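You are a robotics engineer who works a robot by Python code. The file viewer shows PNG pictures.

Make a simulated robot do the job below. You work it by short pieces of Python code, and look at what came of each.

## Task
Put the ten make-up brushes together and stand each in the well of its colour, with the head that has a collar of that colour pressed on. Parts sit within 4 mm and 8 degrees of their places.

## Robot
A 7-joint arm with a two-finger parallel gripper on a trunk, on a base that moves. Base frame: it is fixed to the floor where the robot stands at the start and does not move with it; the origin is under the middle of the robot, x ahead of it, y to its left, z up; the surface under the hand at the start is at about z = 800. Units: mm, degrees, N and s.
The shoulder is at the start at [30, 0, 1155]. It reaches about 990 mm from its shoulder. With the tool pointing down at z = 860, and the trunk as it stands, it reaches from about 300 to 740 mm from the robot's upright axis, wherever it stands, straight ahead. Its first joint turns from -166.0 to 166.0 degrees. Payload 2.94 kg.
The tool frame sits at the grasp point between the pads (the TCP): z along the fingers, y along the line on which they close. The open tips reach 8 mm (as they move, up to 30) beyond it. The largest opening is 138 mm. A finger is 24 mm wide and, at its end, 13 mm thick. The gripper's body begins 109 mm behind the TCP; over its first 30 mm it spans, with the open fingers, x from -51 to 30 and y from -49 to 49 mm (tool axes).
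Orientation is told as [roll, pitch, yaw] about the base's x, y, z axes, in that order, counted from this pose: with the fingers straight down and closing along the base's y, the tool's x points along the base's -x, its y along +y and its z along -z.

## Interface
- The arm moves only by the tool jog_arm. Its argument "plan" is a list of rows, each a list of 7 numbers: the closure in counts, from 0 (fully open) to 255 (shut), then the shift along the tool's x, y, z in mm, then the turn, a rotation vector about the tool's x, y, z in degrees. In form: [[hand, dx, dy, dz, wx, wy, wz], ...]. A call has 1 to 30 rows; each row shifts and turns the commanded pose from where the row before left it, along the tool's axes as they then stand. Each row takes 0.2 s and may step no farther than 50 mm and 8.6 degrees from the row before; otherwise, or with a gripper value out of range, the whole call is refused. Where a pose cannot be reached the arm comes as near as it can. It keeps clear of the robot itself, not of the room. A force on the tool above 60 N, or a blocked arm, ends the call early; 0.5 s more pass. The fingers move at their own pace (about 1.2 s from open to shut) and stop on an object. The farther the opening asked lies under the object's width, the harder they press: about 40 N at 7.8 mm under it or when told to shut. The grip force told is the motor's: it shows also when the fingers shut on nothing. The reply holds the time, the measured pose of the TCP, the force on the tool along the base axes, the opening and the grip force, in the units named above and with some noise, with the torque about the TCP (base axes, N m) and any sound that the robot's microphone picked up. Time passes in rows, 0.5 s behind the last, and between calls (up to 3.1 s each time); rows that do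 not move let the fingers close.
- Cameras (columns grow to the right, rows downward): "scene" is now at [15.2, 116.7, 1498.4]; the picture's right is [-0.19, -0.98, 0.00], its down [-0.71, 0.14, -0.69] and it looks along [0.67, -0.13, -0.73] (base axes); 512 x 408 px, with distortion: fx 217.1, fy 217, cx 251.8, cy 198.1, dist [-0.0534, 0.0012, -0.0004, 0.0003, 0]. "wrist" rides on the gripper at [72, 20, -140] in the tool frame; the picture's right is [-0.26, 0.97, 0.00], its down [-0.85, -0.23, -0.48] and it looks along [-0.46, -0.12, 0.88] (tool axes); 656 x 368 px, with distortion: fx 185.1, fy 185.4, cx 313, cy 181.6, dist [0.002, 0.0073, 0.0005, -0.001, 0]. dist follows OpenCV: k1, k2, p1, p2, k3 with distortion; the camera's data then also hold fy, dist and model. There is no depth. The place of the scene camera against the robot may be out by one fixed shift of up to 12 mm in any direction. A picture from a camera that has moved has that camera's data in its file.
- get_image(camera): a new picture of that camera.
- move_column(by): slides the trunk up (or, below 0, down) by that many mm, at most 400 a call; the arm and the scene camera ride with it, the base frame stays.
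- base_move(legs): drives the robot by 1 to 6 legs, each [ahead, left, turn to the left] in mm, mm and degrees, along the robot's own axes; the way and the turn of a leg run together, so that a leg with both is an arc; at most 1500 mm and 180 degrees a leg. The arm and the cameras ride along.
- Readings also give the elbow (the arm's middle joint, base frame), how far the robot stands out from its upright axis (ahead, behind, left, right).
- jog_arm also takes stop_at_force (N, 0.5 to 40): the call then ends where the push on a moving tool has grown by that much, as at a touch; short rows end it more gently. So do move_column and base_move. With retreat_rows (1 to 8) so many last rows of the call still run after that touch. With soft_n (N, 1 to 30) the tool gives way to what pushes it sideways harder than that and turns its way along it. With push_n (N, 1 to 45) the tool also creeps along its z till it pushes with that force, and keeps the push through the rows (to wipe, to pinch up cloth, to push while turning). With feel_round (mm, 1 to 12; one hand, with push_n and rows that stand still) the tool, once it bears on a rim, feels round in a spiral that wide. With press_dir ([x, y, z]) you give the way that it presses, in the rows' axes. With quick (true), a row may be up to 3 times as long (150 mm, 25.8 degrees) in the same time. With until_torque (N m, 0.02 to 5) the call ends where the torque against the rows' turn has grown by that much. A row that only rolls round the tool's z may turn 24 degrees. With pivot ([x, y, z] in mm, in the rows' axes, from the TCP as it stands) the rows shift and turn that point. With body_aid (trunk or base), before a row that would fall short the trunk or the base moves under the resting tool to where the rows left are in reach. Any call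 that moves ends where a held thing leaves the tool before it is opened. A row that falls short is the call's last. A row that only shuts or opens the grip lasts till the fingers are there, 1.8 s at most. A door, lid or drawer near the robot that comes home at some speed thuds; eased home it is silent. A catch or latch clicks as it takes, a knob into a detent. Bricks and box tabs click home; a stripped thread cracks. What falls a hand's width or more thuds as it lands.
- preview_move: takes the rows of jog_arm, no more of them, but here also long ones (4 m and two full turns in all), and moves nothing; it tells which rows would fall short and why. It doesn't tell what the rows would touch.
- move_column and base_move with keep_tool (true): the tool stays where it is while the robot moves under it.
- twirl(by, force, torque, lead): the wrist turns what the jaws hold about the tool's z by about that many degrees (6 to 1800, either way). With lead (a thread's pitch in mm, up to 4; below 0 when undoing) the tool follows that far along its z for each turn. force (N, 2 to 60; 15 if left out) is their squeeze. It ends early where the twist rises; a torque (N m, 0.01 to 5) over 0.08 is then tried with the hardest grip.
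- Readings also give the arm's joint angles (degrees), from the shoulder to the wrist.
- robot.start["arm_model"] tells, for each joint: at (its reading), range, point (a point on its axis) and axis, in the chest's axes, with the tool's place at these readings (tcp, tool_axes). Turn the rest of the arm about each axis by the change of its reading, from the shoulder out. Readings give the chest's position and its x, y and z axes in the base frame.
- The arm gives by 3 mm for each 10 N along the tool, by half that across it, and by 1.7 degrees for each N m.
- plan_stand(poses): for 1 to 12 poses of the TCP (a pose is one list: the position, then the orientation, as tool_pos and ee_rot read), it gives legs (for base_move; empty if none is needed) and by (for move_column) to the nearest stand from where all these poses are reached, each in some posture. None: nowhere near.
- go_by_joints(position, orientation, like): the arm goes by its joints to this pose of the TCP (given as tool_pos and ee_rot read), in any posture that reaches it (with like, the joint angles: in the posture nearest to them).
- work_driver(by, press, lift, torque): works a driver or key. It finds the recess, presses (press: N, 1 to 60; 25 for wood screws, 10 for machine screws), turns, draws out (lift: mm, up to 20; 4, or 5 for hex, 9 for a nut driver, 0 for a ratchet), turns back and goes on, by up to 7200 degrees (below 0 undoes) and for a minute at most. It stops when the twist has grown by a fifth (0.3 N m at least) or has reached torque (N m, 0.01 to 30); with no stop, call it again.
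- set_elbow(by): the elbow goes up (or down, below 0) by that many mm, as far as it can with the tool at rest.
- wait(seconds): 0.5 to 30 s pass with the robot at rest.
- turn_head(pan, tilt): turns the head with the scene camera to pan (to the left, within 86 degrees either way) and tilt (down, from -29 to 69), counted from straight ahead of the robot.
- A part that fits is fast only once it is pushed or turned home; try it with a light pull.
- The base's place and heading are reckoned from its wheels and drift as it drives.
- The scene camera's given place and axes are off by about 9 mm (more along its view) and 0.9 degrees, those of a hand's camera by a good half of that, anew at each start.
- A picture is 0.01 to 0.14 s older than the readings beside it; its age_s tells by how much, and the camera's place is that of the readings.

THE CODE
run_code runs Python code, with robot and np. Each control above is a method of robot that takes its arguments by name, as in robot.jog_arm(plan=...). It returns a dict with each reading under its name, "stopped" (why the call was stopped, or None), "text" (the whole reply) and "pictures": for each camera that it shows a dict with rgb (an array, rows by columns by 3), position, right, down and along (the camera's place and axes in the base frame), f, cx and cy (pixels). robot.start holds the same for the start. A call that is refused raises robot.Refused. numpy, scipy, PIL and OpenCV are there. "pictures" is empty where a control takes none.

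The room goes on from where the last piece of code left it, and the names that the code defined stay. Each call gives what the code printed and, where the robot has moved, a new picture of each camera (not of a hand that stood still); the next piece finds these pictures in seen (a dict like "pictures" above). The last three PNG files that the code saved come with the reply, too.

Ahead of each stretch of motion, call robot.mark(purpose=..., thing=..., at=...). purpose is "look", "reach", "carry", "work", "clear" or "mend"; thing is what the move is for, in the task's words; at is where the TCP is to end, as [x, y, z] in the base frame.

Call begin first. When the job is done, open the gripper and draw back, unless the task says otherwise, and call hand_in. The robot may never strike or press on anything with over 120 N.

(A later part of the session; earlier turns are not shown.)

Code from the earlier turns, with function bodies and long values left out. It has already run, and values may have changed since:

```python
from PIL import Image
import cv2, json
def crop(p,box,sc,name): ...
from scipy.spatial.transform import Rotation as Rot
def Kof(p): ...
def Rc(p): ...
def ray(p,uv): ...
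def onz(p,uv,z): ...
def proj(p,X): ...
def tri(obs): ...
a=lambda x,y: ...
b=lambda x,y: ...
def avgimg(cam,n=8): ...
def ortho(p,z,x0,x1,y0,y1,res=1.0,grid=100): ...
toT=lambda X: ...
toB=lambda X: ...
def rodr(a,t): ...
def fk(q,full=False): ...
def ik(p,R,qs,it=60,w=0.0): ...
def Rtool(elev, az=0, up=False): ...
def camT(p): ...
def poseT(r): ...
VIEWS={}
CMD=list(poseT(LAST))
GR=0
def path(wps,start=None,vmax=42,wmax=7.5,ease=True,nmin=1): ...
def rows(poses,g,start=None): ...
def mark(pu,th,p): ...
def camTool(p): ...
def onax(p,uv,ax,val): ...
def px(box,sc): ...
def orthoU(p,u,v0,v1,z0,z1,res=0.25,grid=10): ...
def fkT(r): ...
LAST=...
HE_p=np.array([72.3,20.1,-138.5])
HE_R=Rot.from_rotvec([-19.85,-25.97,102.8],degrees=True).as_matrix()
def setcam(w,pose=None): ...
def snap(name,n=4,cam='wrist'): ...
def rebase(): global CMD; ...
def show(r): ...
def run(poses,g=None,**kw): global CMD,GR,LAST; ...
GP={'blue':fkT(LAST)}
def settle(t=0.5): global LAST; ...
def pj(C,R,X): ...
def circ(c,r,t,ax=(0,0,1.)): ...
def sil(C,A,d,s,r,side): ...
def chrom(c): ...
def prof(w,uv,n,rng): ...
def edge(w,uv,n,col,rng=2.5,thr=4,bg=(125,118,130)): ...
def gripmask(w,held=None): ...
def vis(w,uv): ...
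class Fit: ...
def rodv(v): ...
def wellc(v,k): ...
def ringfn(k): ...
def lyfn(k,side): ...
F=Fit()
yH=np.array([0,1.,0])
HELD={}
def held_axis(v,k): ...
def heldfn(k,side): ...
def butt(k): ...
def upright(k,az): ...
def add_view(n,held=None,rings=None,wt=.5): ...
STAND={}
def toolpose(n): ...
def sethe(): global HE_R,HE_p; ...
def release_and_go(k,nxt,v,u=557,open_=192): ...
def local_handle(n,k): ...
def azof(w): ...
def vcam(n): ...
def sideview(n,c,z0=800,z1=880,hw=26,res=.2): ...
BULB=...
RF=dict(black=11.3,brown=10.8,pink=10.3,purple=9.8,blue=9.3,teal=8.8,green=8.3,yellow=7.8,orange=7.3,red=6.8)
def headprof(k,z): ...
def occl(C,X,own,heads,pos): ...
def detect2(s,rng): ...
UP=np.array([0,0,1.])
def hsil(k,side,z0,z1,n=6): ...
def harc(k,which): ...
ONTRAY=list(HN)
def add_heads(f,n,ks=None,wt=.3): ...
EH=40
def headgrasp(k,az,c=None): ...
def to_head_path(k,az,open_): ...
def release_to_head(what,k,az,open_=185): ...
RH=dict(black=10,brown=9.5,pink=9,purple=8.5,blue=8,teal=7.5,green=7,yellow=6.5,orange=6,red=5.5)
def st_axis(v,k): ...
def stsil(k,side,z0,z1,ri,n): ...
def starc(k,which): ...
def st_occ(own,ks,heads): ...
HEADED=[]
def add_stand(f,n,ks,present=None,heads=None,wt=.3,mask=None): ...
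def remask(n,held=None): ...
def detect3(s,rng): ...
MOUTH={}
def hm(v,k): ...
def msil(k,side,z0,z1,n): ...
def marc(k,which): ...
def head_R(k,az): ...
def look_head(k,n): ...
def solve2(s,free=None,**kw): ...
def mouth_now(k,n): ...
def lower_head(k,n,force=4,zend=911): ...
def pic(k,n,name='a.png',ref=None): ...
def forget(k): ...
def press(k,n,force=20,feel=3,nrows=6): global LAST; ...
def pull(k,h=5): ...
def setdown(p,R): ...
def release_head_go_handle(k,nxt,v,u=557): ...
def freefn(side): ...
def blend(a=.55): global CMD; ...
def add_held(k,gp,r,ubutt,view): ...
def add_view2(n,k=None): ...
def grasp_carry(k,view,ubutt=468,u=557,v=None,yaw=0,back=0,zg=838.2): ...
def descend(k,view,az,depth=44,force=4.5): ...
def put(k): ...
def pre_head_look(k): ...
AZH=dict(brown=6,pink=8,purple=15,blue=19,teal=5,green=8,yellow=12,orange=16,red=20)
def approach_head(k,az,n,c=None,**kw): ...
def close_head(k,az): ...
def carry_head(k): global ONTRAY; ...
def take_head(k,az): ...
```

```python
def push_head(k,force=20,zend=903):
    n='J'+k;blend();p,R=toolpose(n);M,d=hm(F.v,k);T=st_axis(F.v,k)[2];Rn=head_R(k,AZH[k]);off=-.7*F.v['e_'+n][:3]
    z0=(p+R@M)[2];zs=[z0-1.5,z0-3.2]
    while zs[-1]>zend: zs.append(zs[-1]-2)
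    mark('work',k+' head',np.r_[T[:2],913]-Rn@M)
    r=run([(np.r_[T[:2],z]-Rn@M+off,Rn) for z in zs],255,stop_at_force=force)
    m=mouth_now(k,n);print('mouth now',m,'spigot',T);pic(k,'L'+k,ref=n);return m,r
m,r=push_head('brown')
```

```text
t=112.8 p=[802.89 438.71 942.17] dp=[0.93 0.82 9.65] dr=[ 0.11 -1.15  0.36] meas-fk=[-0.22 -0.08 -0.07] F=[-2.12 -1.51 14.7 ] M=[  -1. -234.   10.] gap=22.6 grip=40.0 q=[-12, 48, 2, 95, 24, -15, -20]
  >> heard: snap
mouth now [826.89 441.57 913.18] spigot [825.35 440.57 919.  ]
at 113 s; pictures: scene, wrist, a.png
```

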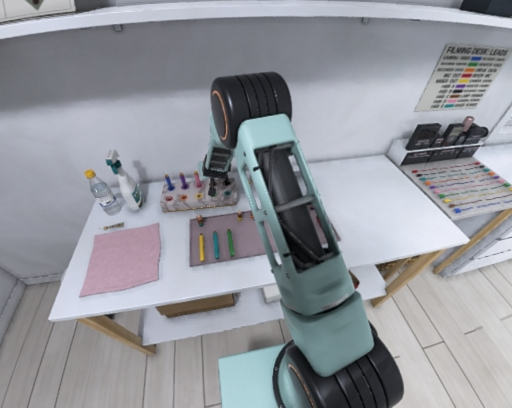

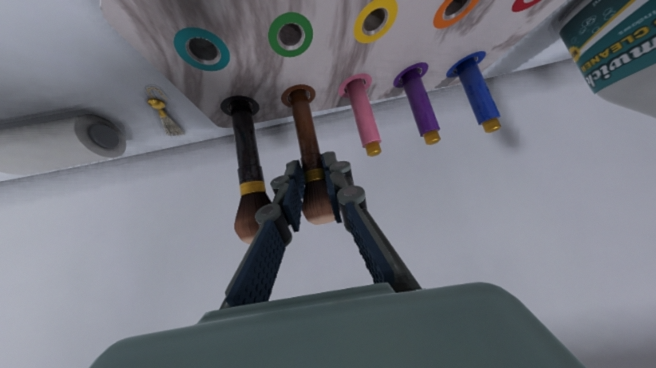

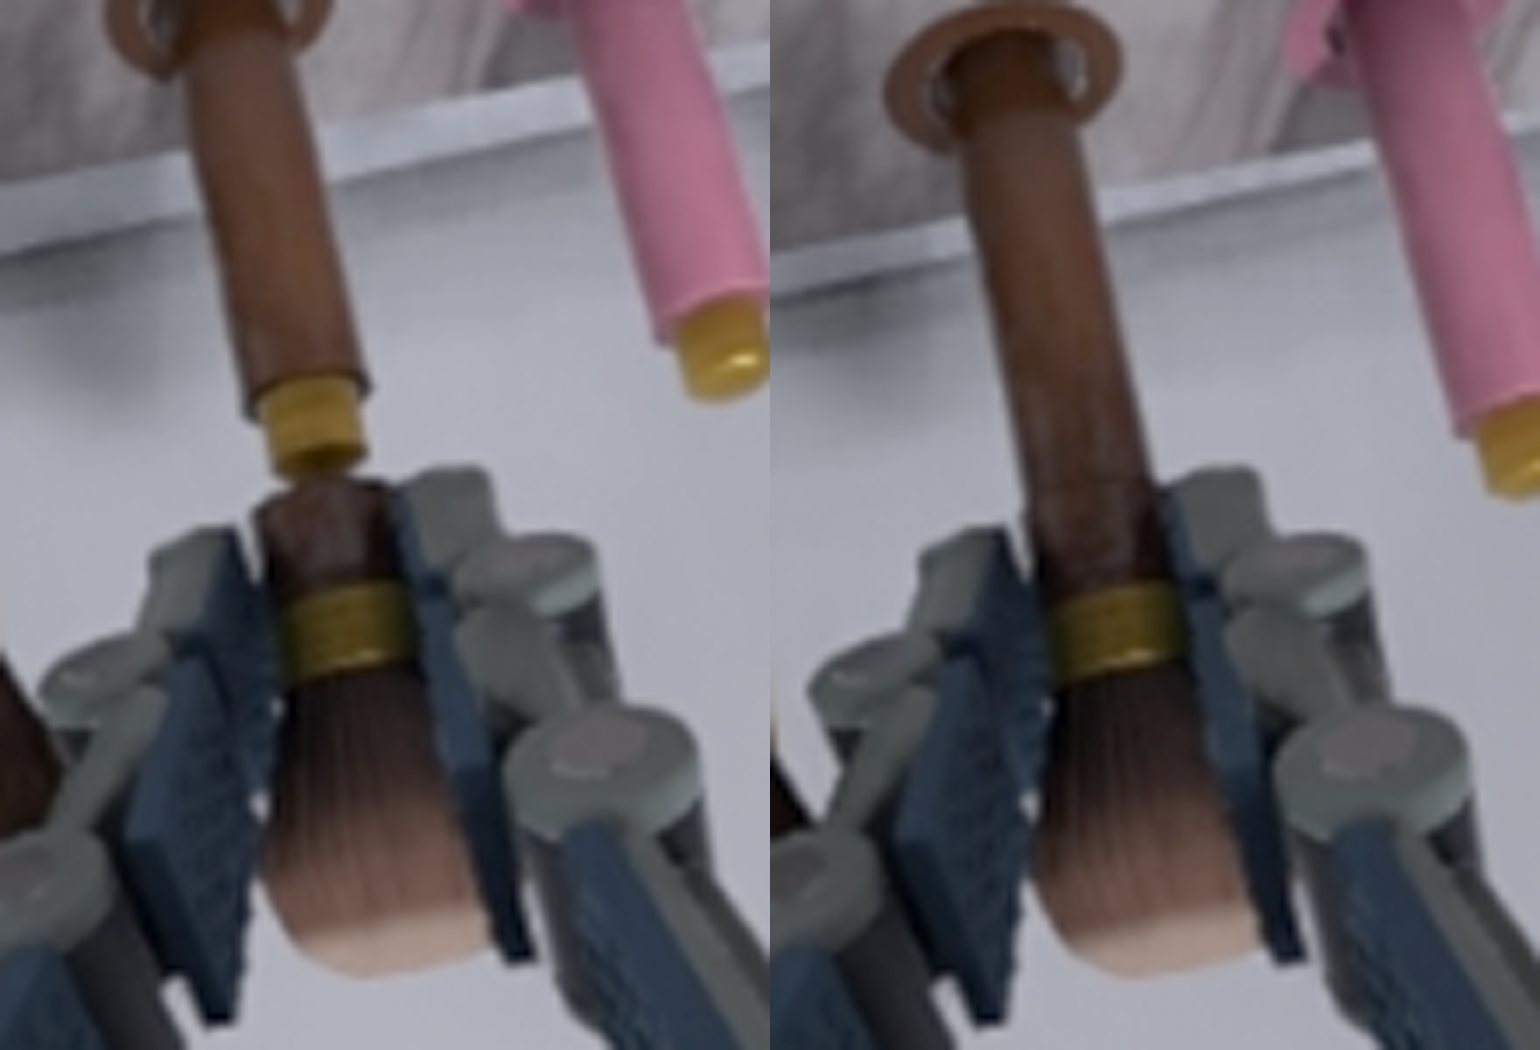

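```python
def pull(k,h=7):
    global CMD
    pf,Rf=fkT(LAST);CMD=[np.r_[CMD[0][:2],pf[2]],CMD[1]];p,R=CMD;mark('work',k+' brush',p+[0,0,h])
    run([(p+[0,0,h/2],R),(p+[0,0,h],R)],255)
    pic(k,'M'+k,ref='L'+k);print('mouth now',mouth_now(k,'J'+k));return p,R
p_,R_=pull('brown')
```

```text
t=113.4 p=[803.76 438.22 942.23] dp=[ 1.8   0.33 -6.94] dr=[ 0.08 -0.54  0.29] meas-fk=[-1.08  0.4   0.27] F=[-0.07  0.19  4.4 ] M=[  47. -100.    0.] gap=22.6 grip=39.6 q=[-13, 48, 2, 95, 25, -14, -20]
mouth now [827.46 441.04 912.99]
at 113 s; pictures: scene, wrist, a.png
```

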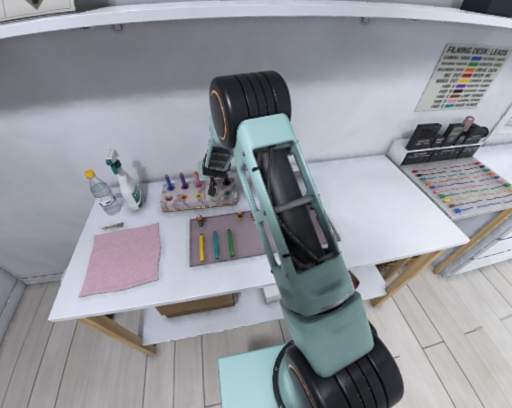

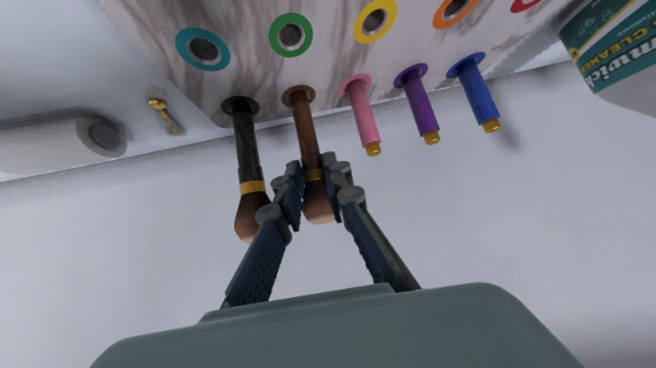

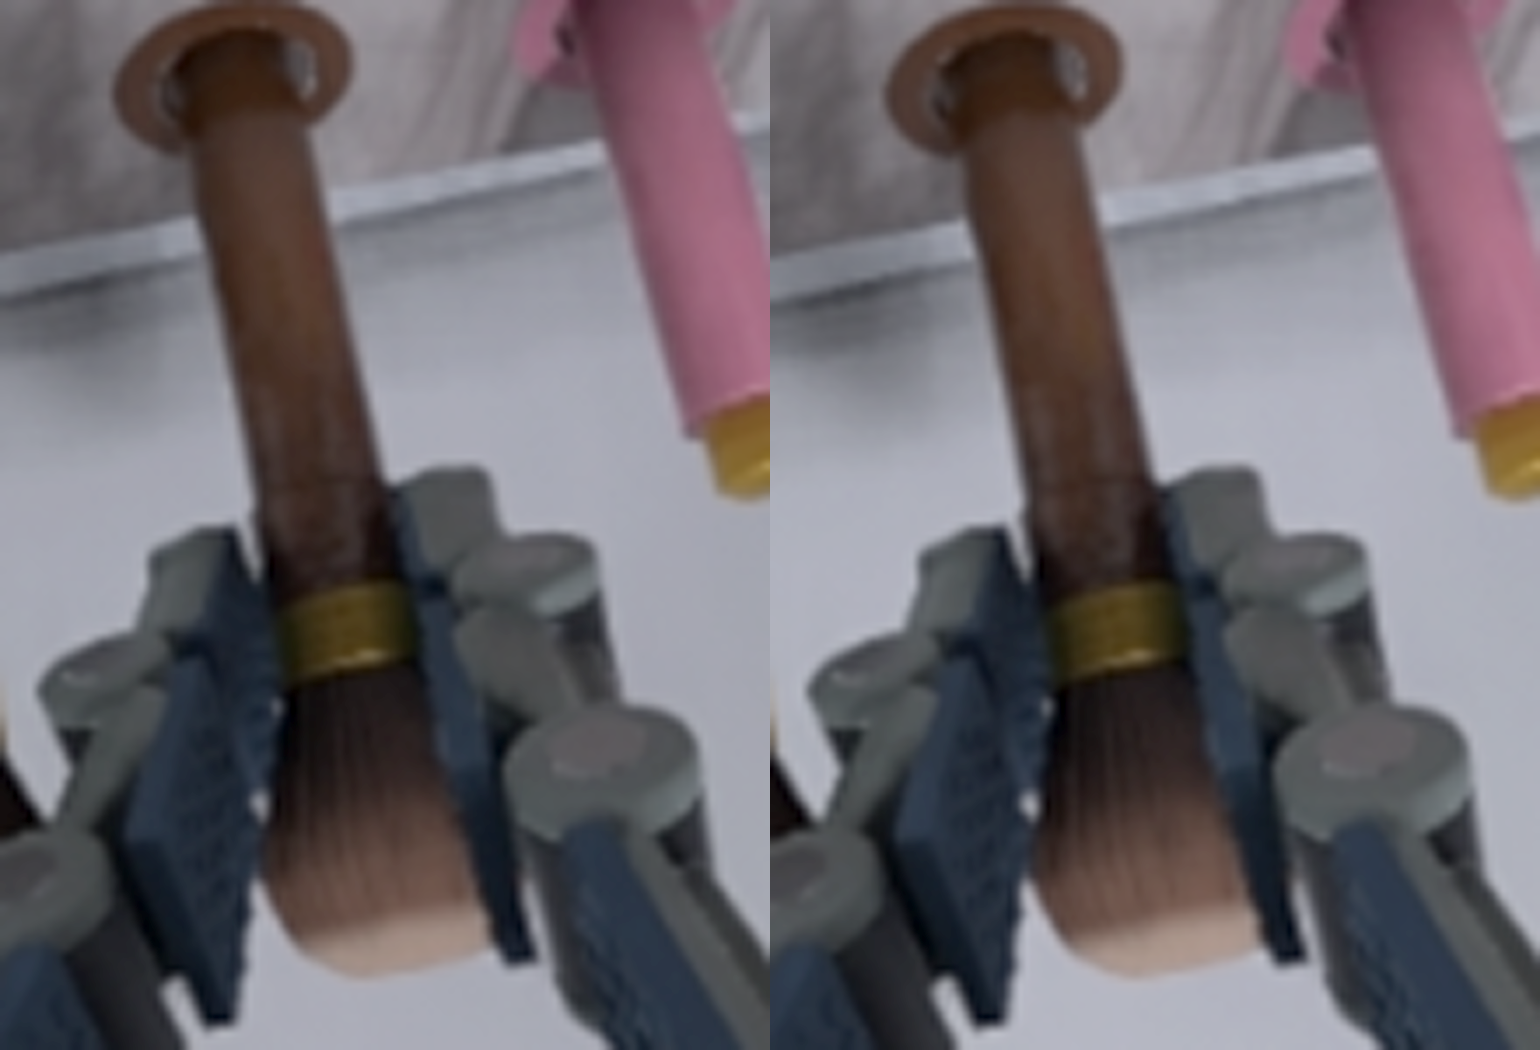

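```python
def pull(k,h=5):
    global CMD
    pf,Rf=fkT(LAST);Fz=max(0,LAST['wrist_force'][2]);zc=pf[2]-Fz/1.55
    CMD=[np.r_[CMD[0][:2],zc],CMD[1]];p=np.r_[CMD[0][:2],pf[2]];R=CMD[1];mark('work',k+' brush',p+[0,0,h])
    run(path([(p+[0,0,h],R)],vmax=5,nmin=2,ease=False),255)
    pic(k,'M'+k,ref='L'+k);m=mouth_now(k,'J'+k);print('mouth now',m)
    # gold just under the collar would mean the head came off the shoulder
    M,d=hm(F.v,k);w=VIEWS['M'+k];e1=(HE_p-M)-d*((HE_p-M)@d);e1/=np.linalg.norm(e1)
    uv=pj(HE_p,HE_R,M+e1*(RH[k]-2.4)+np.outer([-2.5,-3.5,-5,-8,-14],d));print('colours under collar',[w['rgb'][int(round(y)),int(round(x))].tolist() for x,y in uv])
    return p,R
def setdown(p,R):
    run([(p+[0,0,2],R),(p+[0,0,0],R),(p+[0,0,-1.5],R)],255)
def release_head(k):
    global CMD
    pf,Rf=fkT(LAST);R=CMD[1];p=np.r_[CMD[0][:2],pf[2]]
    mark('clear',k+' brush',p-50*R[:,2]);run([(p,R)],191);HEADED.append(k)
def head_to_head(k2,az,open_=188):
    blend();p,R=CMD;az0=np.degrees(np.arctan2(R[1,2],R[0,2]));tp,Rg=headgrasp(k2,az);pre=tp-45*Rg[:,2]
    a_=p-48*R[:,2]
    m1=np.array([.5*a_[0]+.5*pre[0],.6*a_[1]+.4*pre[1],962]);m2=np.array([pre[0]+3,.04*a_[1]+.96*pre[1],915.])
    pl=path([(a_,R),(m1,Rtool(EH,(az0+az)/2)),(m2,Rg),(pre,Rg)])
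    t=robot.preview_move(plan=rows(pl+path([(tp,Rg)],start=list(pl[-1])),open_))['text'];assert t.startswith('every'),t
    mark('reach',k2+' head',tp);run(pl,[191]*3+[open_]*(len(pl)-3));settle();snap('A'+k2);pre_head_look(k2)
p_,R_=pull('brown')
```

```text
t=114.2 p=[802.91 438.42 947.08] dp=[ 0.96  0.53 -0.15] dr=[-0.1   0.07  0.24] meas-fk=[ 0.91 -0.02  0.22] F=[-0.72 -0.37 -0.9 ] M=[-30.  53.  20.] gap=22.6 grip=40.3 q=[-14, 47, 0, 95, 26, -13, -21]
mouth now [826.3  441.13 917.58]
colours under collar [[38, 23, 17], [40, 25, 18], [43, 27, 19], [44, 27, 21], [49, 30, 22]]
at 114 s; pictures: scene, wrist, a.png
```

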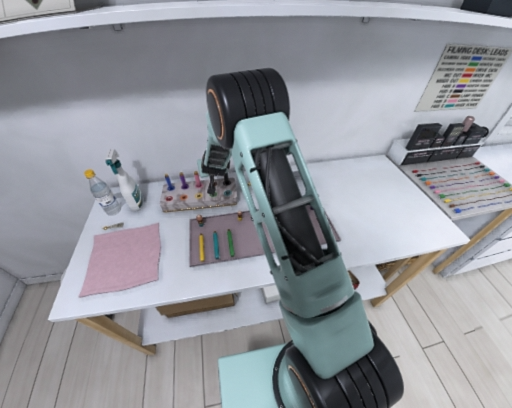

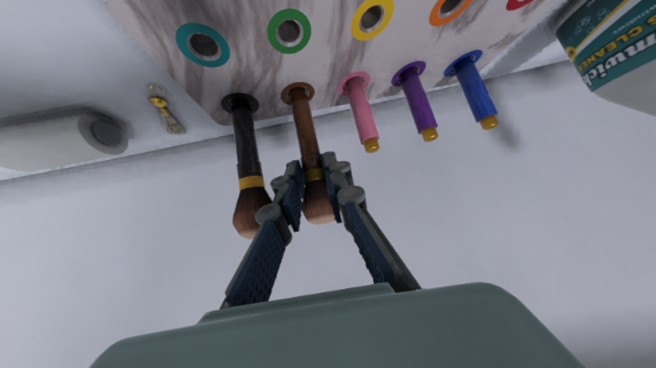

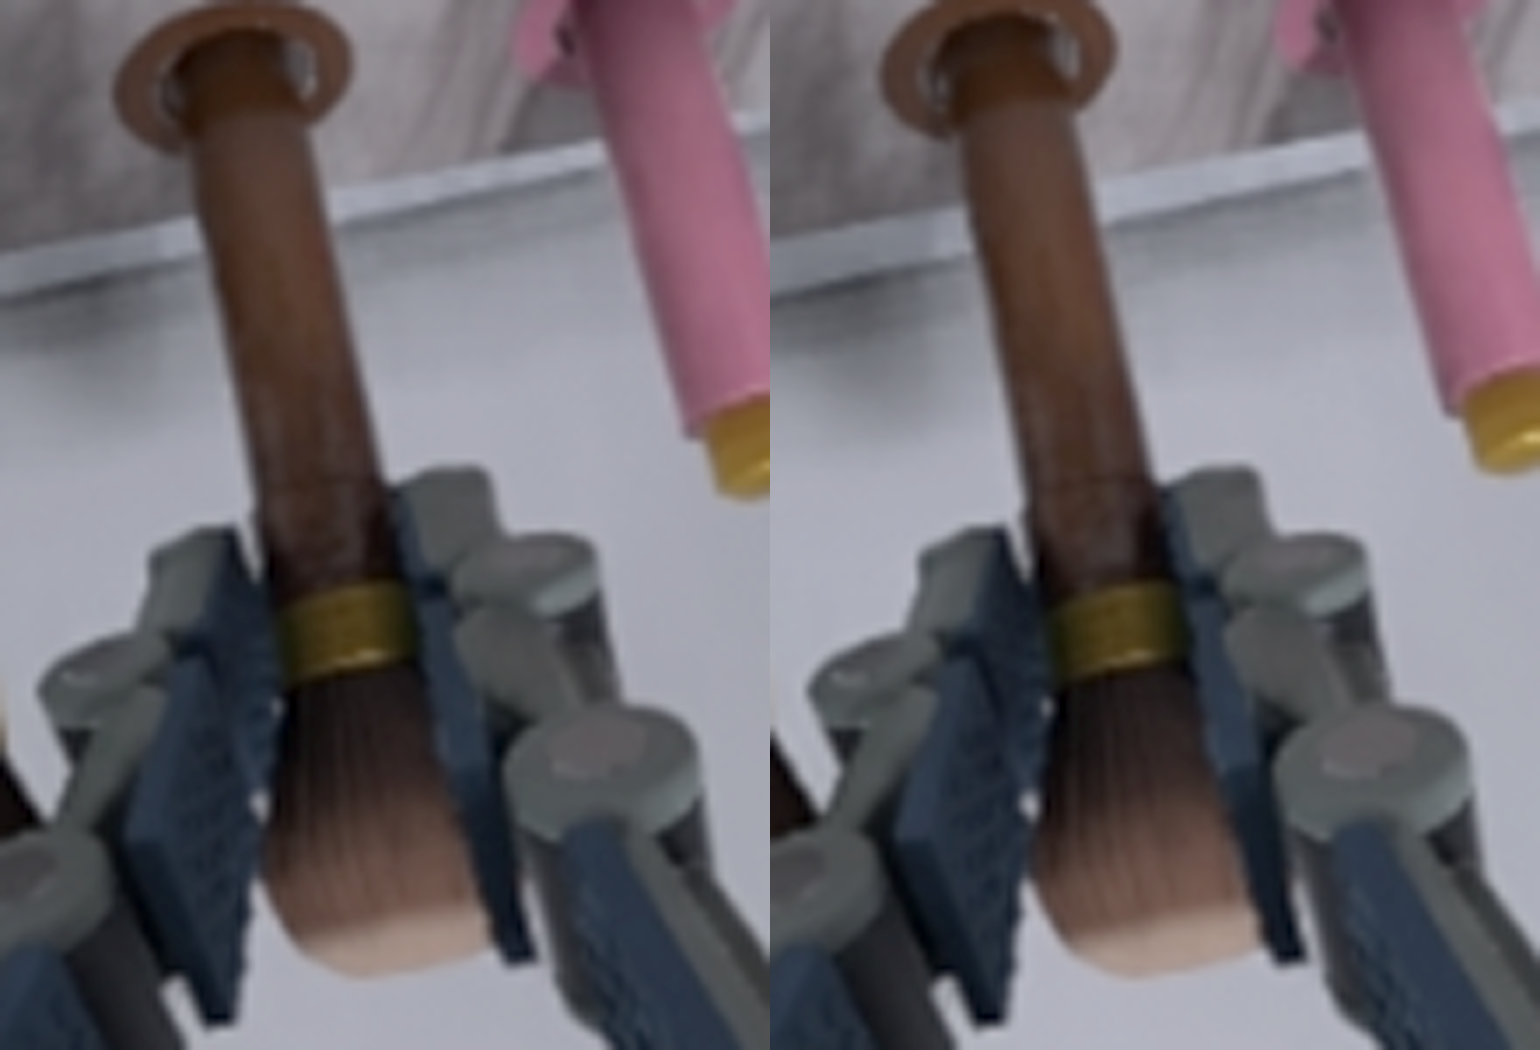

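```python
setdown(p_,R_);release_head('brown');head_to_head('blue',-14)
```

```text
t=115.0 p=[802.53 438.72 941.55] dp=[0.58 0.82 0.82] dr=[-0.08 -0.09  0.27] meas-fk=[ 0.5  -0.49  1.45] F=[-1.03 -0.69  2.6 ] M=[ -9.  -3. -20.] gap=22.6 grip=40.0 q=[-13, 48, 1, 95, 25, -14, -21]
t=115.7 p=[802.72 437.78 940.89] dp=[ 0.76 -0.12 -0.65] dr=[-0.05  0.01  0.21] meas-fk=[-0.38  1.79  1.41] F=[0.38 0.14 0.1 ] M=[31. 32. 20.] gap=34.3 grip=0.1 q=[-13, 48, 1, 95, 25, -14, -20]
t=119.0 p=[575.57 102.72 863.74] dp=[-0.62 -0.11 -0.78] dr=[ 0.1  -0.07 -0.08] meas-fk=[1.18 0.45 0.76] F=[-0.41 -0.04  0.  ] M=[ -3. -22.   0.] gap=36.0 grip=0.1 q=[29, 45, 4, 133, -11, -47, -3]
t=119.5 p=[575.54 103.28 863.35] dp=[-0.64  0.45 -1.18] dr=[ 0.14  0.03 -0.08] meas-fk=[ 1.34 -0.17  1.45] F=[-0.62 -0.33 -0.6 ] M=[  9.   3. -30.] gap=36.0 grip=0.0 q=[29, 45, 4, 133, -11, -47, -3]
  >> mean force: [0.2, 0.07, 0.15]
(235, 0.49) [ 0.65 -0.5   0.44  0.02 -0.03 -0.03] [0.35 0.2  0.21 0.08 0.1  0.08]
head here [632.76  88.34   9.24] before [632.92  88.68   9.33] {'Ablue': (38, 0.27)}
at 119 s; pictures: scene, wrist, a.png
```

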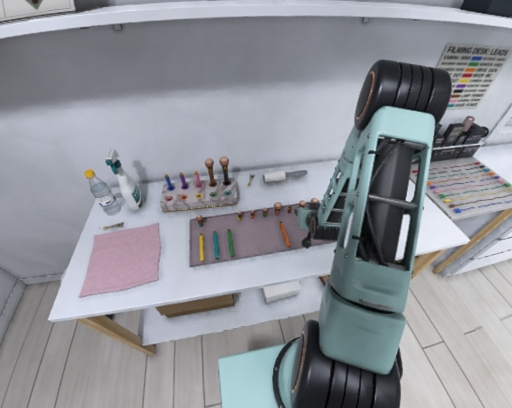

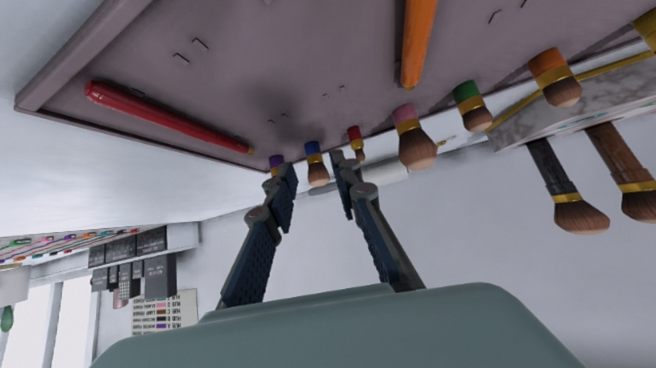

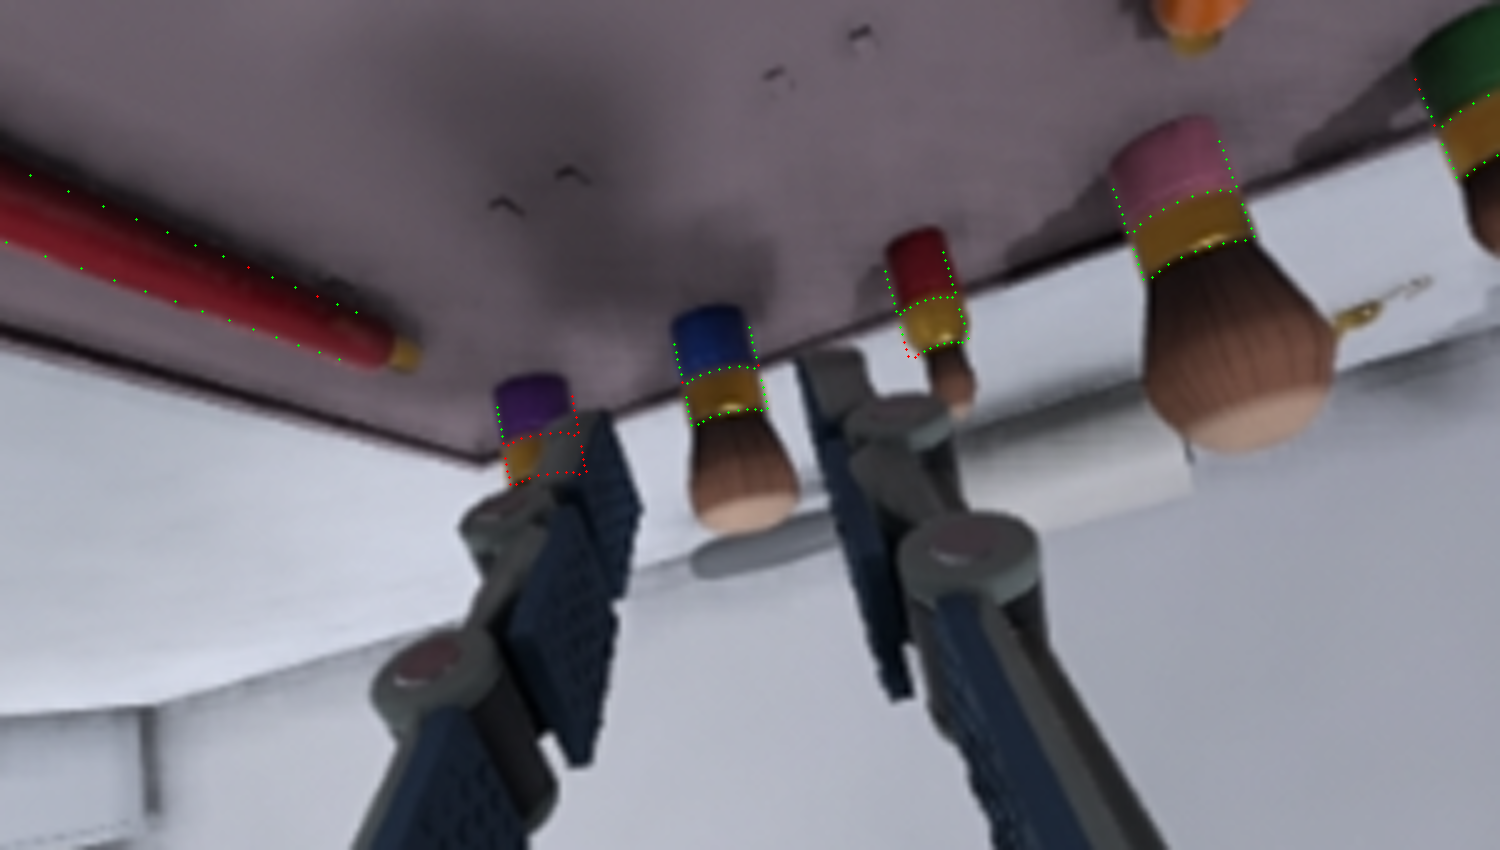

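```python
take_head('blue',-14)
```

```text
t=120.7 p=[610.07  94.57 835.85] dp=[ 0.88 -0.27  0.55] dr=[ 0.14 -0.06 -0.12] meas-fk=[ 0.52 -0.05 -0.15] F=[ 0.21  0.61 -0.8 ] M=[ 5. 44. 30.] gap=36.0 grip=0.0 q=[28, 51, 4, 125, -10, -45, -3]
(122, 0.38) [ 0.04 -0.33 -0.29 -0.   -0.   -0.01]
head from tool [ 23.48   0.12 -29.56]
t=121.7 p=[609.51  95.95 835.5 ] dp=[0.33 1.12 0.21] dr=[ 0.18  0.02 -0.02] meas-fk=[ 0.85 -1.41  0.4 ] F=[ 1.02 -0.17  0.2 ] M=[-9. -3. 20.] gap=19.2 grip=39.9 q=[28, 51, 4, 125, -10, -45, -3]
  >> mean force: [-0.19, -0.22, 0.05]
(99, 0.31) [ 0.36 -1.29  0.23 -0.   -0.   -0.  ]
head from tool [ 23.81  -0.23 -29.73]
t=126.2 p=[813.68 617.29 958.6 ] dp=[ 1.47 -1.18 -1.94] dr=[-0.28 -0.23  0.32] meas-fk=[-1.05  0.92 -0.1 ] F=[-0.82 -0.08  0.2 ] M=[-10.  28.  20.] gap=19.2 grip=40.5 q=[-31, 54, -8, 78, 27, -2, -18]
t=127.0 p=[813.36 617.06 959.29] dp=[ 1.15 -1.4  -1.25] dr=[-0.27 -0.24  0.3 ] meas-fk=[-1.04  0.83 -0.29] F=[ 0.36 -0.4  -0.5 ] M=[ 9.  3. 20.] gap=19.2 grip=39.9 q=[-31, 54, -8, 78, 27, -2, -18]
  >> mean force: [-0.34, -0.06, 0.02]
(242, 0.24) (24, 0.27) e [-0.25  0.03  0.2   0.02  0.01  0.03] m [ 0.02 -0.04 -0.1   0.02 -0.03] s [-0.35  0.46 -0.71  0.08  8.09  5.53] [0.26 0.28]
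mouth [835.65 624.86 929.9 ] dir [-0.26  0.25 57.3 ] spigot [834.74 626.26 919.  ]
at 127 s; pictures: scene, wrist, a.png
```

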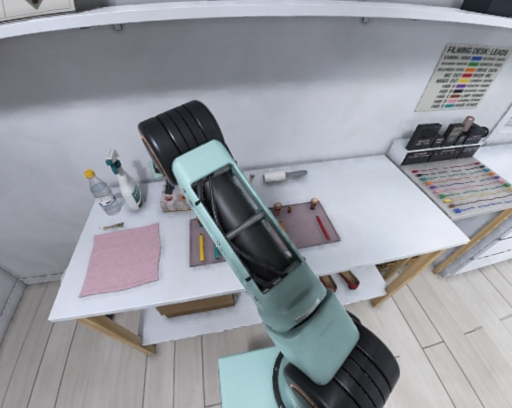

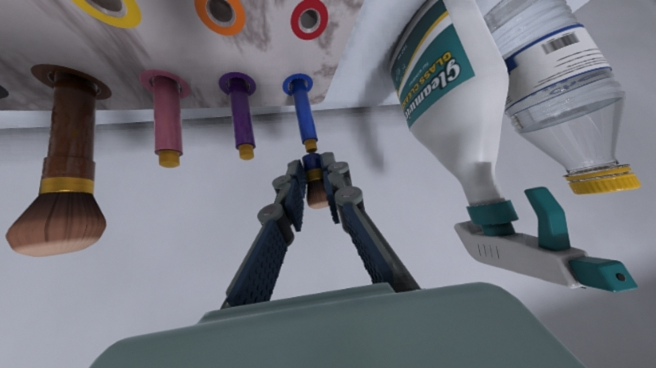

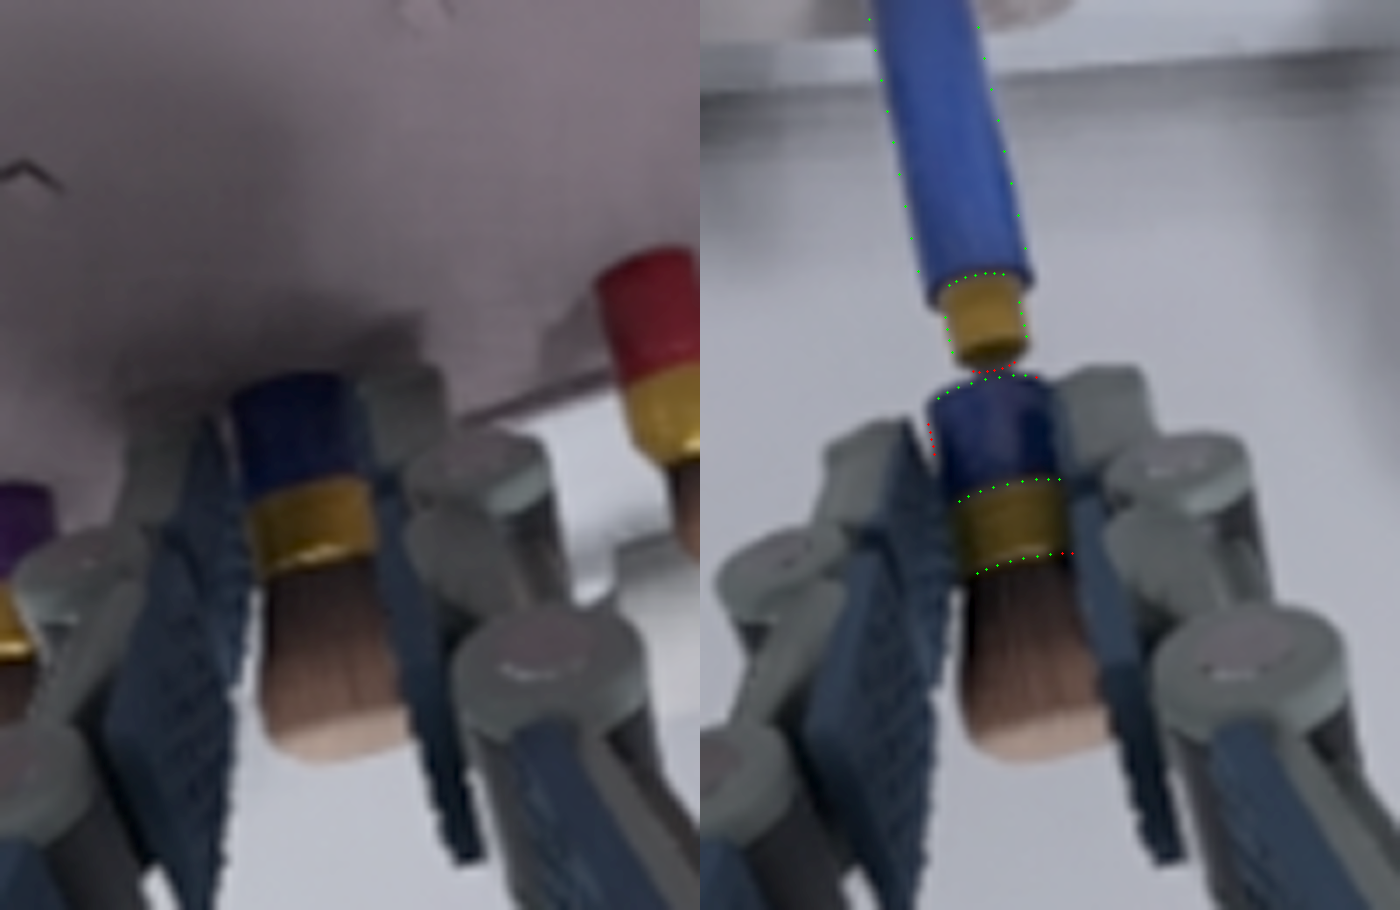

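```python
def seat(k):
    global p_,R_
    m,r=push_head(k)
    ok='snap' in r['text'] and m[2]<914.5
    if ok: p_,R_=pull(k)
    else: print('NOT SEATED')
    return ok
seat('blue')
```

```text
t=129.9 p=[815.07 619.45 943.19] dp=[ 2.61  0.98 10.97] dr=[ 0.14 -0.84 -0.22] meas-fk=[-1.53  1.54  0.71] F=[-0.65  0.62 12.2 ] M=[  84. -204.  -20.] gap=19.2 grip=39.8 q=[-31, 56, -8, 78, 27, -4, -18]
  >> heard: snap
mouth now [837.84 627.22 914.01] spigot [834.74 626.26 919.  ]
t=130.9 p=[813.22 619.41 944.86] dp=[ 0.76  0.94 -3.33] dr=[-0.24  0.32 -0.12] meas-fk=[-0.83 -0.54 -0.16] F=[-0.32 -0.01 -0.2 ] M=[-19.  -7.   0.] gap=19.2 grip=39.4 q=[-32, 55, -9, 78, 27, -2, -17]
mouth now [835.38 627.03 915.17]
colours under collar [[20, 29, 64], [25, 34, 71], [31, 41, 79], [28, 38, 77], [34, 45, 87]]
at 131 s; pictures: scene, wrist, a.png
```

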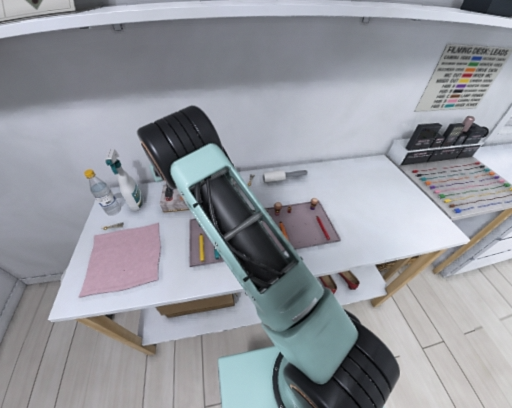

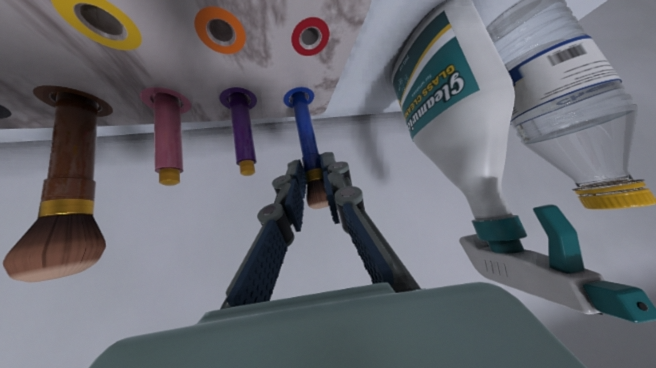

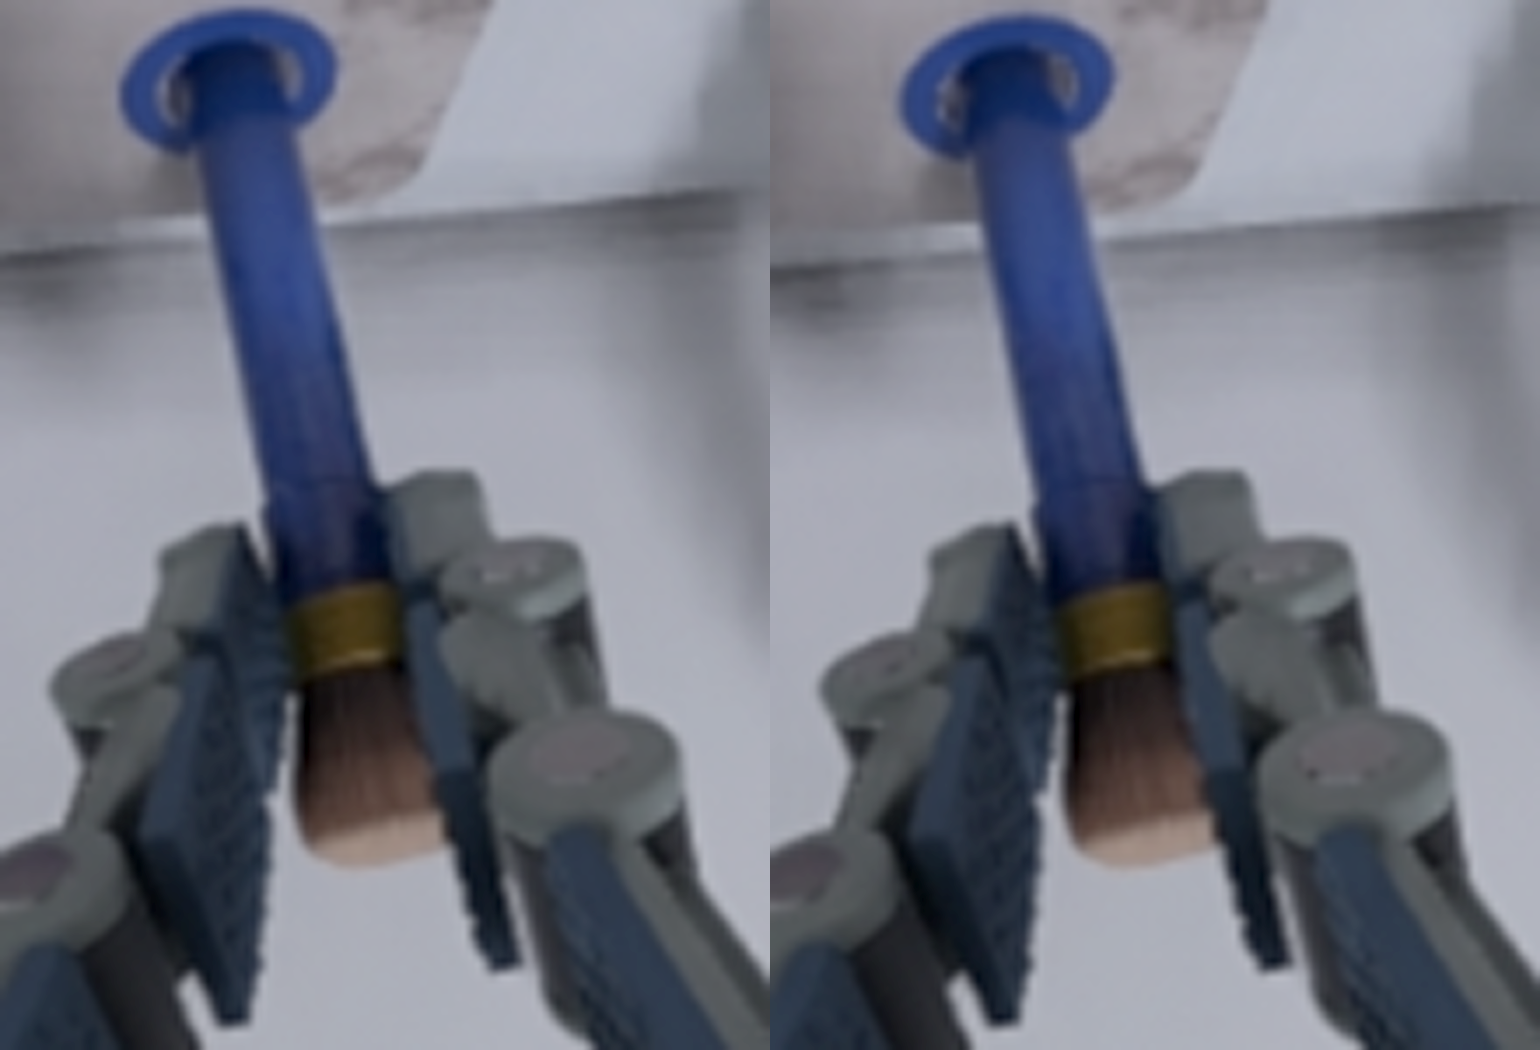

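```python
def pull(k,h=5):
    global CMD
    pf,Rf=fkT(LAST)
    if LAST['stopped']: CMD=[np.r_[CMD[0][:2],pf[2]-max(0,LAST['wrist_force'][2])/2.5],CMD[1]]
    p=np.r_[CMD[0][:2],pf[2]-.5];R=CMD[1];mark('work',k+' brush',p+[0,0,h])
    run(path([(p+[0,0,h],R)],vmax=6,nmin=2,ease=False),255)
    pic(k,'M'+k,ref='L'+k);m=mouth_now(k,'J'+k);print('mouth now',m)
    return p,R
def setdown(k):
    global CMD
    pf,_=fkT(LAST);CMD=[np.r_[CMD[0][:2],pf[2]],CMD[1]];p,R=CMD;dz=mouth_now(k,'J'+k)[2]-912.2
    run(path([(p-[0,0,dz+.5],R)],vmax=3,nmin=1,ease=False),255);print('mouth now',mouth_now(k,'J'+k))
setdown('blue');release_head('blue');head_to_head('purple',-20)
```

```text
t=131.5 p=[812.94 620.65 942.23] dp=[0.48 2.18 0.84] dr=[-0.11  0.17 -0.17] meas-fk=[-0.03 -0.85  1.37] F=[-0.25 -0.2   2.6 ] M=[ 43. -59. -30.] gap=19.2 grip=40.2 q=[-32, 56, -8, 78, 27, -2, -17]
mouth now [835.18 628.31 912.61]
t=132.1 p=[813.85 620.44 942.36] dp=[1.39 1.97 0.13] dr=[-0.1   0.02 -0.19] meas-fk=[-1.56  0.2  -1.66] F=[0.53 0.3  0.7 ] M=[-13.   6. -20.] gap=34.3 grip=0.1 q=[-31, 56, -8, 78, 27, -2, -17]
t=136.2 p=[578.    55.72 865.04] dp=[ 0.32 -0.96  0.52] dr=[ 0.12 -0.05 -0.02] meas-fk=[-1.03  1.08 -0.04] F=[0.37 0.45 0.1 ] M=[-18. -38. -20.] gap=36.0 grip=0.0 q=[24, 45, -5, 130, -12, -46, 6]
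t=136.7 p=[577.77  56.55 865.2 ] dp=[ 0.09 -0.13  0.67] dr=[0.09 0.06 0.03] meas-fk=[-0.93  0.63  0.  ] F=[-0.52  0.56  0.5 ] M=[-9. -3.  0.] gap=36.0 grip=0.0 q=[24, 45, -5, 130, -12, -45, 6]
  >> mean force: [0.09, 0.25, 0.02]
(178, 0.58) [ 0.16 -0.71 -0.48  0.02  0.   -0.04] [0.37 0.22 0.24 0.08 0.1  0.09]
head here [633.32  36.14   9.71] before [632.62  36.68   9.78] {'Apurple': (33, 0.28)}
at 137 s; pictures: scene, wrist, a.png
```

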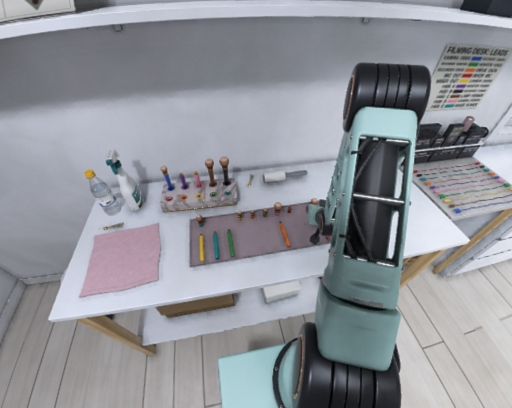

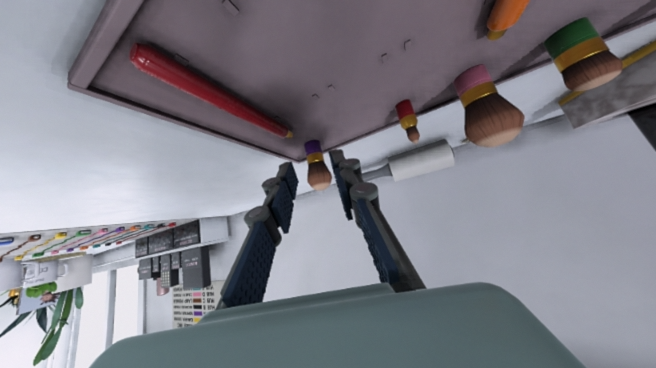

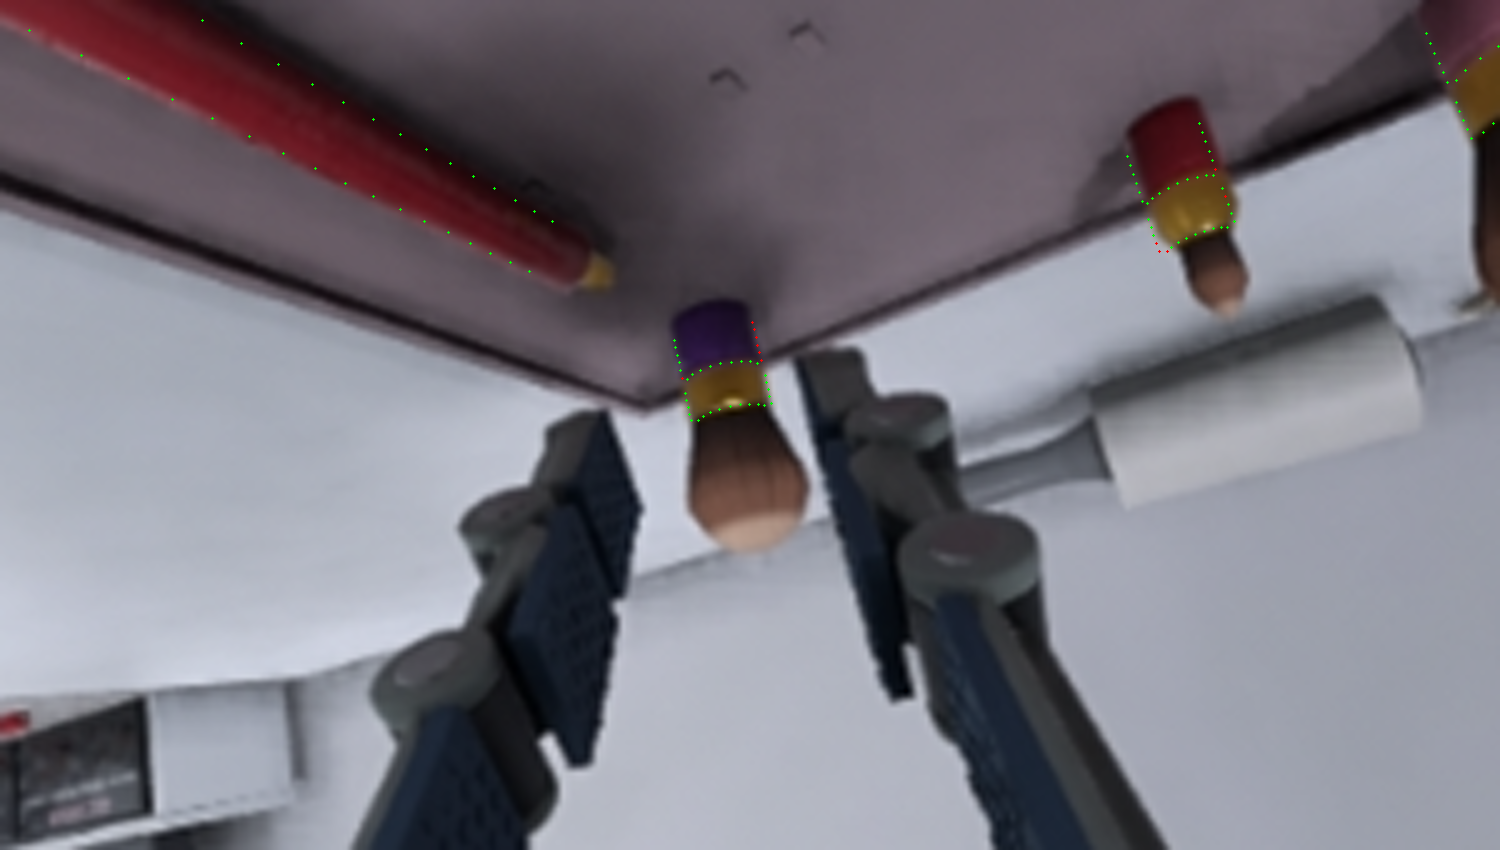

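```python
# drop red-head edges and add them again with the collar only
def uses(q,key):
    if 'used' not in q:
        class Rec(dict):
            def __getitem__(a,k): a.used.add(k);return dict.__getitem__(a,k)
            def get(a,k,d=None): a.used.add(k);return dict.get(a,k,d)
        rv=Rec(F.v);rv.used=set();C,R=F.cam(rv,q['view']);q['fn'](rv,C);q['used']=rv.used
    return key in q['used']
redviews=sorted({q['view'] for q in F.prims if uses(q,'c_red')});print(redviews)
F.prims=[q for q in F.prims if not uses(q,'c_red')]
def add_heads(f,n,ks=None,wt=.3):
    w=VIEWS[n]
    if 'mask' not in w: w['mask']=gripmask(w)
    C,R=f.cam(f.v,n);present=list(ONTRAY)
    for k in (ks or present):
        X=np.r_[f.v['c_'+k][:2],820][None];uv=pj(C,R,X)[0];Y=((X-C)@R)[0]
        el=np.degrees(np.arctan2(C[2]-820,np.linalg.norm(C[:2]-X[0,:2])))
        if Y[2]<30 or not(8<uv[0]<648 and 5<uv[1]<360) or el>68: continue
        oc=(lambda k:lambda v,C,X:occl(C,X,k,present,{j:v['c_'+j][:2] for j in present}))(k)
        for sd in(-1,1):
            if k!='red': f.add(n,hsil(k,sd,17,24,5),'gold',wt=wt);f.prims[-1]['occ']=oc
            if k not in('black','brown'): f.add(n,hsil(k,sd,3,13,6),k,wt=wt);f.prims[-1]['occ']=oc
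        if k not in('yellow','orange'): f.add(n,harc(k,0),'gold',wt=wt,bg=k);f.prims[-1]['occ']=oc
        if k!='red': f.add(n,harc(k,1),'gold',wt=wt,bg=(50,35,32));f.prims[-1]['occ']=oc
F.par('c_red',[633.2,140.7,6.8],[3,3,.4])
for n in redviews: add_heads(F,n,['red'])
F.solve(free=['c_red','c_purple','c_pink','c_blue','h_red','e_Apurple','e_Ablue','e_Bblue','e_Cblue'],rngs=(2.5,1.5))
for k in('c_red','c_purple','c_pink','h_red','e_Apurple'): print(k,F.v[k])
print(F.rms['Apurple'])
take_head('purple',-20)
```

```text
['Ablack', 'Ablue', 'Abrown', 'Apurple', 'Bblack', 'Bblue', 'Cblack', 'Cblue', 'Gpink', 'Pbrown', 'Ppink', 'W1', 'W2', 'W3', 'W4', 'W5']
c_red [632.96 140.59   6.65]
c_purple [632.6   36.67   9.74]
c_pink [633.45 192.48  10.34]
h_red [37.48 -0.41  4.96]
e_Apurple [ 0.34 -0.49 -0.55  0.02 -0.   -0.07]
(162, 0.39)
t=138.1 p=[610.25  44.97 836.03] dp=[ 0.44 -0.25  0.04] dr=[ 0.12  0.   -0.02] meas-fk=[ 0.19  2.41 -0.23] F=[0.71 0.68 0.6 ] M=[-13.   6. -20.] gap=36.0 grip=0.1 q=[23, 51, -5, 122, -11, -44, 7]
(88, 0.42) [-0.01 -0.18 -0.65 -0.01  0.   -0.01]
head from tool [ 23.79   0.02 -29.38]
t=138.8 p=[610.31  44.99 835.97] dp=[ 0.5  -0.23 -0.01] dr=[ 0.12  0.01 -0.02] meas-fk=[ 0.31  2.45 -0.27] F=[0.15 0.16 0.1 ] M=[-7. 19. 10.] gap=20.3 grip=39.6 q=[23, 51, -5, 122, -11, -44, 7]
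  >> mean force: [-0.07, 0.08, -0.07]
(61, 0.38) [-0.03  0.05 -0.71 -0.03  0.   -0.  ]
head from tool [ 23.83  -0.23 -29.26]
t=143.3 p=[807.97 557.74 957.25] dp=[-0.61  0.28 -2.83] dr=[0.04 0.17 0.1 ] meas-fk=[ 0.1  -0.37  0.65] F=[ 0.64 -0.3  -0.2 ] M=[-16.  15. -10.] gap=20.3 grip=39.8 q=[-27, 50, -7, 86, 17, -5, -8]
t=144.1 p=[807.47 559.25 958.24] dp=[-1.11  1.79 -1.84] dr=[0.07 0.18 0.21] meas-fk=[ 0.34 -1.75  0.06] F=[ 0.09  0.35 -0.7 ] M=[-25. -20. -10.] gap=20.3 grip=39.9 q=[-27, 50, -7, 86, 17, -5, -8]
  >> mean force: [-0.01, -0.1, -0.08]
(292, 0.14) (21, 0.27) e [ 0.2  -1.36  0.41 -0.04 -0.02 -0.06] m [-0.01 -0.01  0.02 -0.01  0.02] s [-0.12  0.16 -0.56 -0.53  8.42  5.99] [0.26 0.2 ]
mouth [830.59 564.11 929.53] dir [ 0.18 -0.04 57.3 ] spigot [831.64 563.67 919.  ]
at 144 s; pictures: scene, wrist, a.png
```

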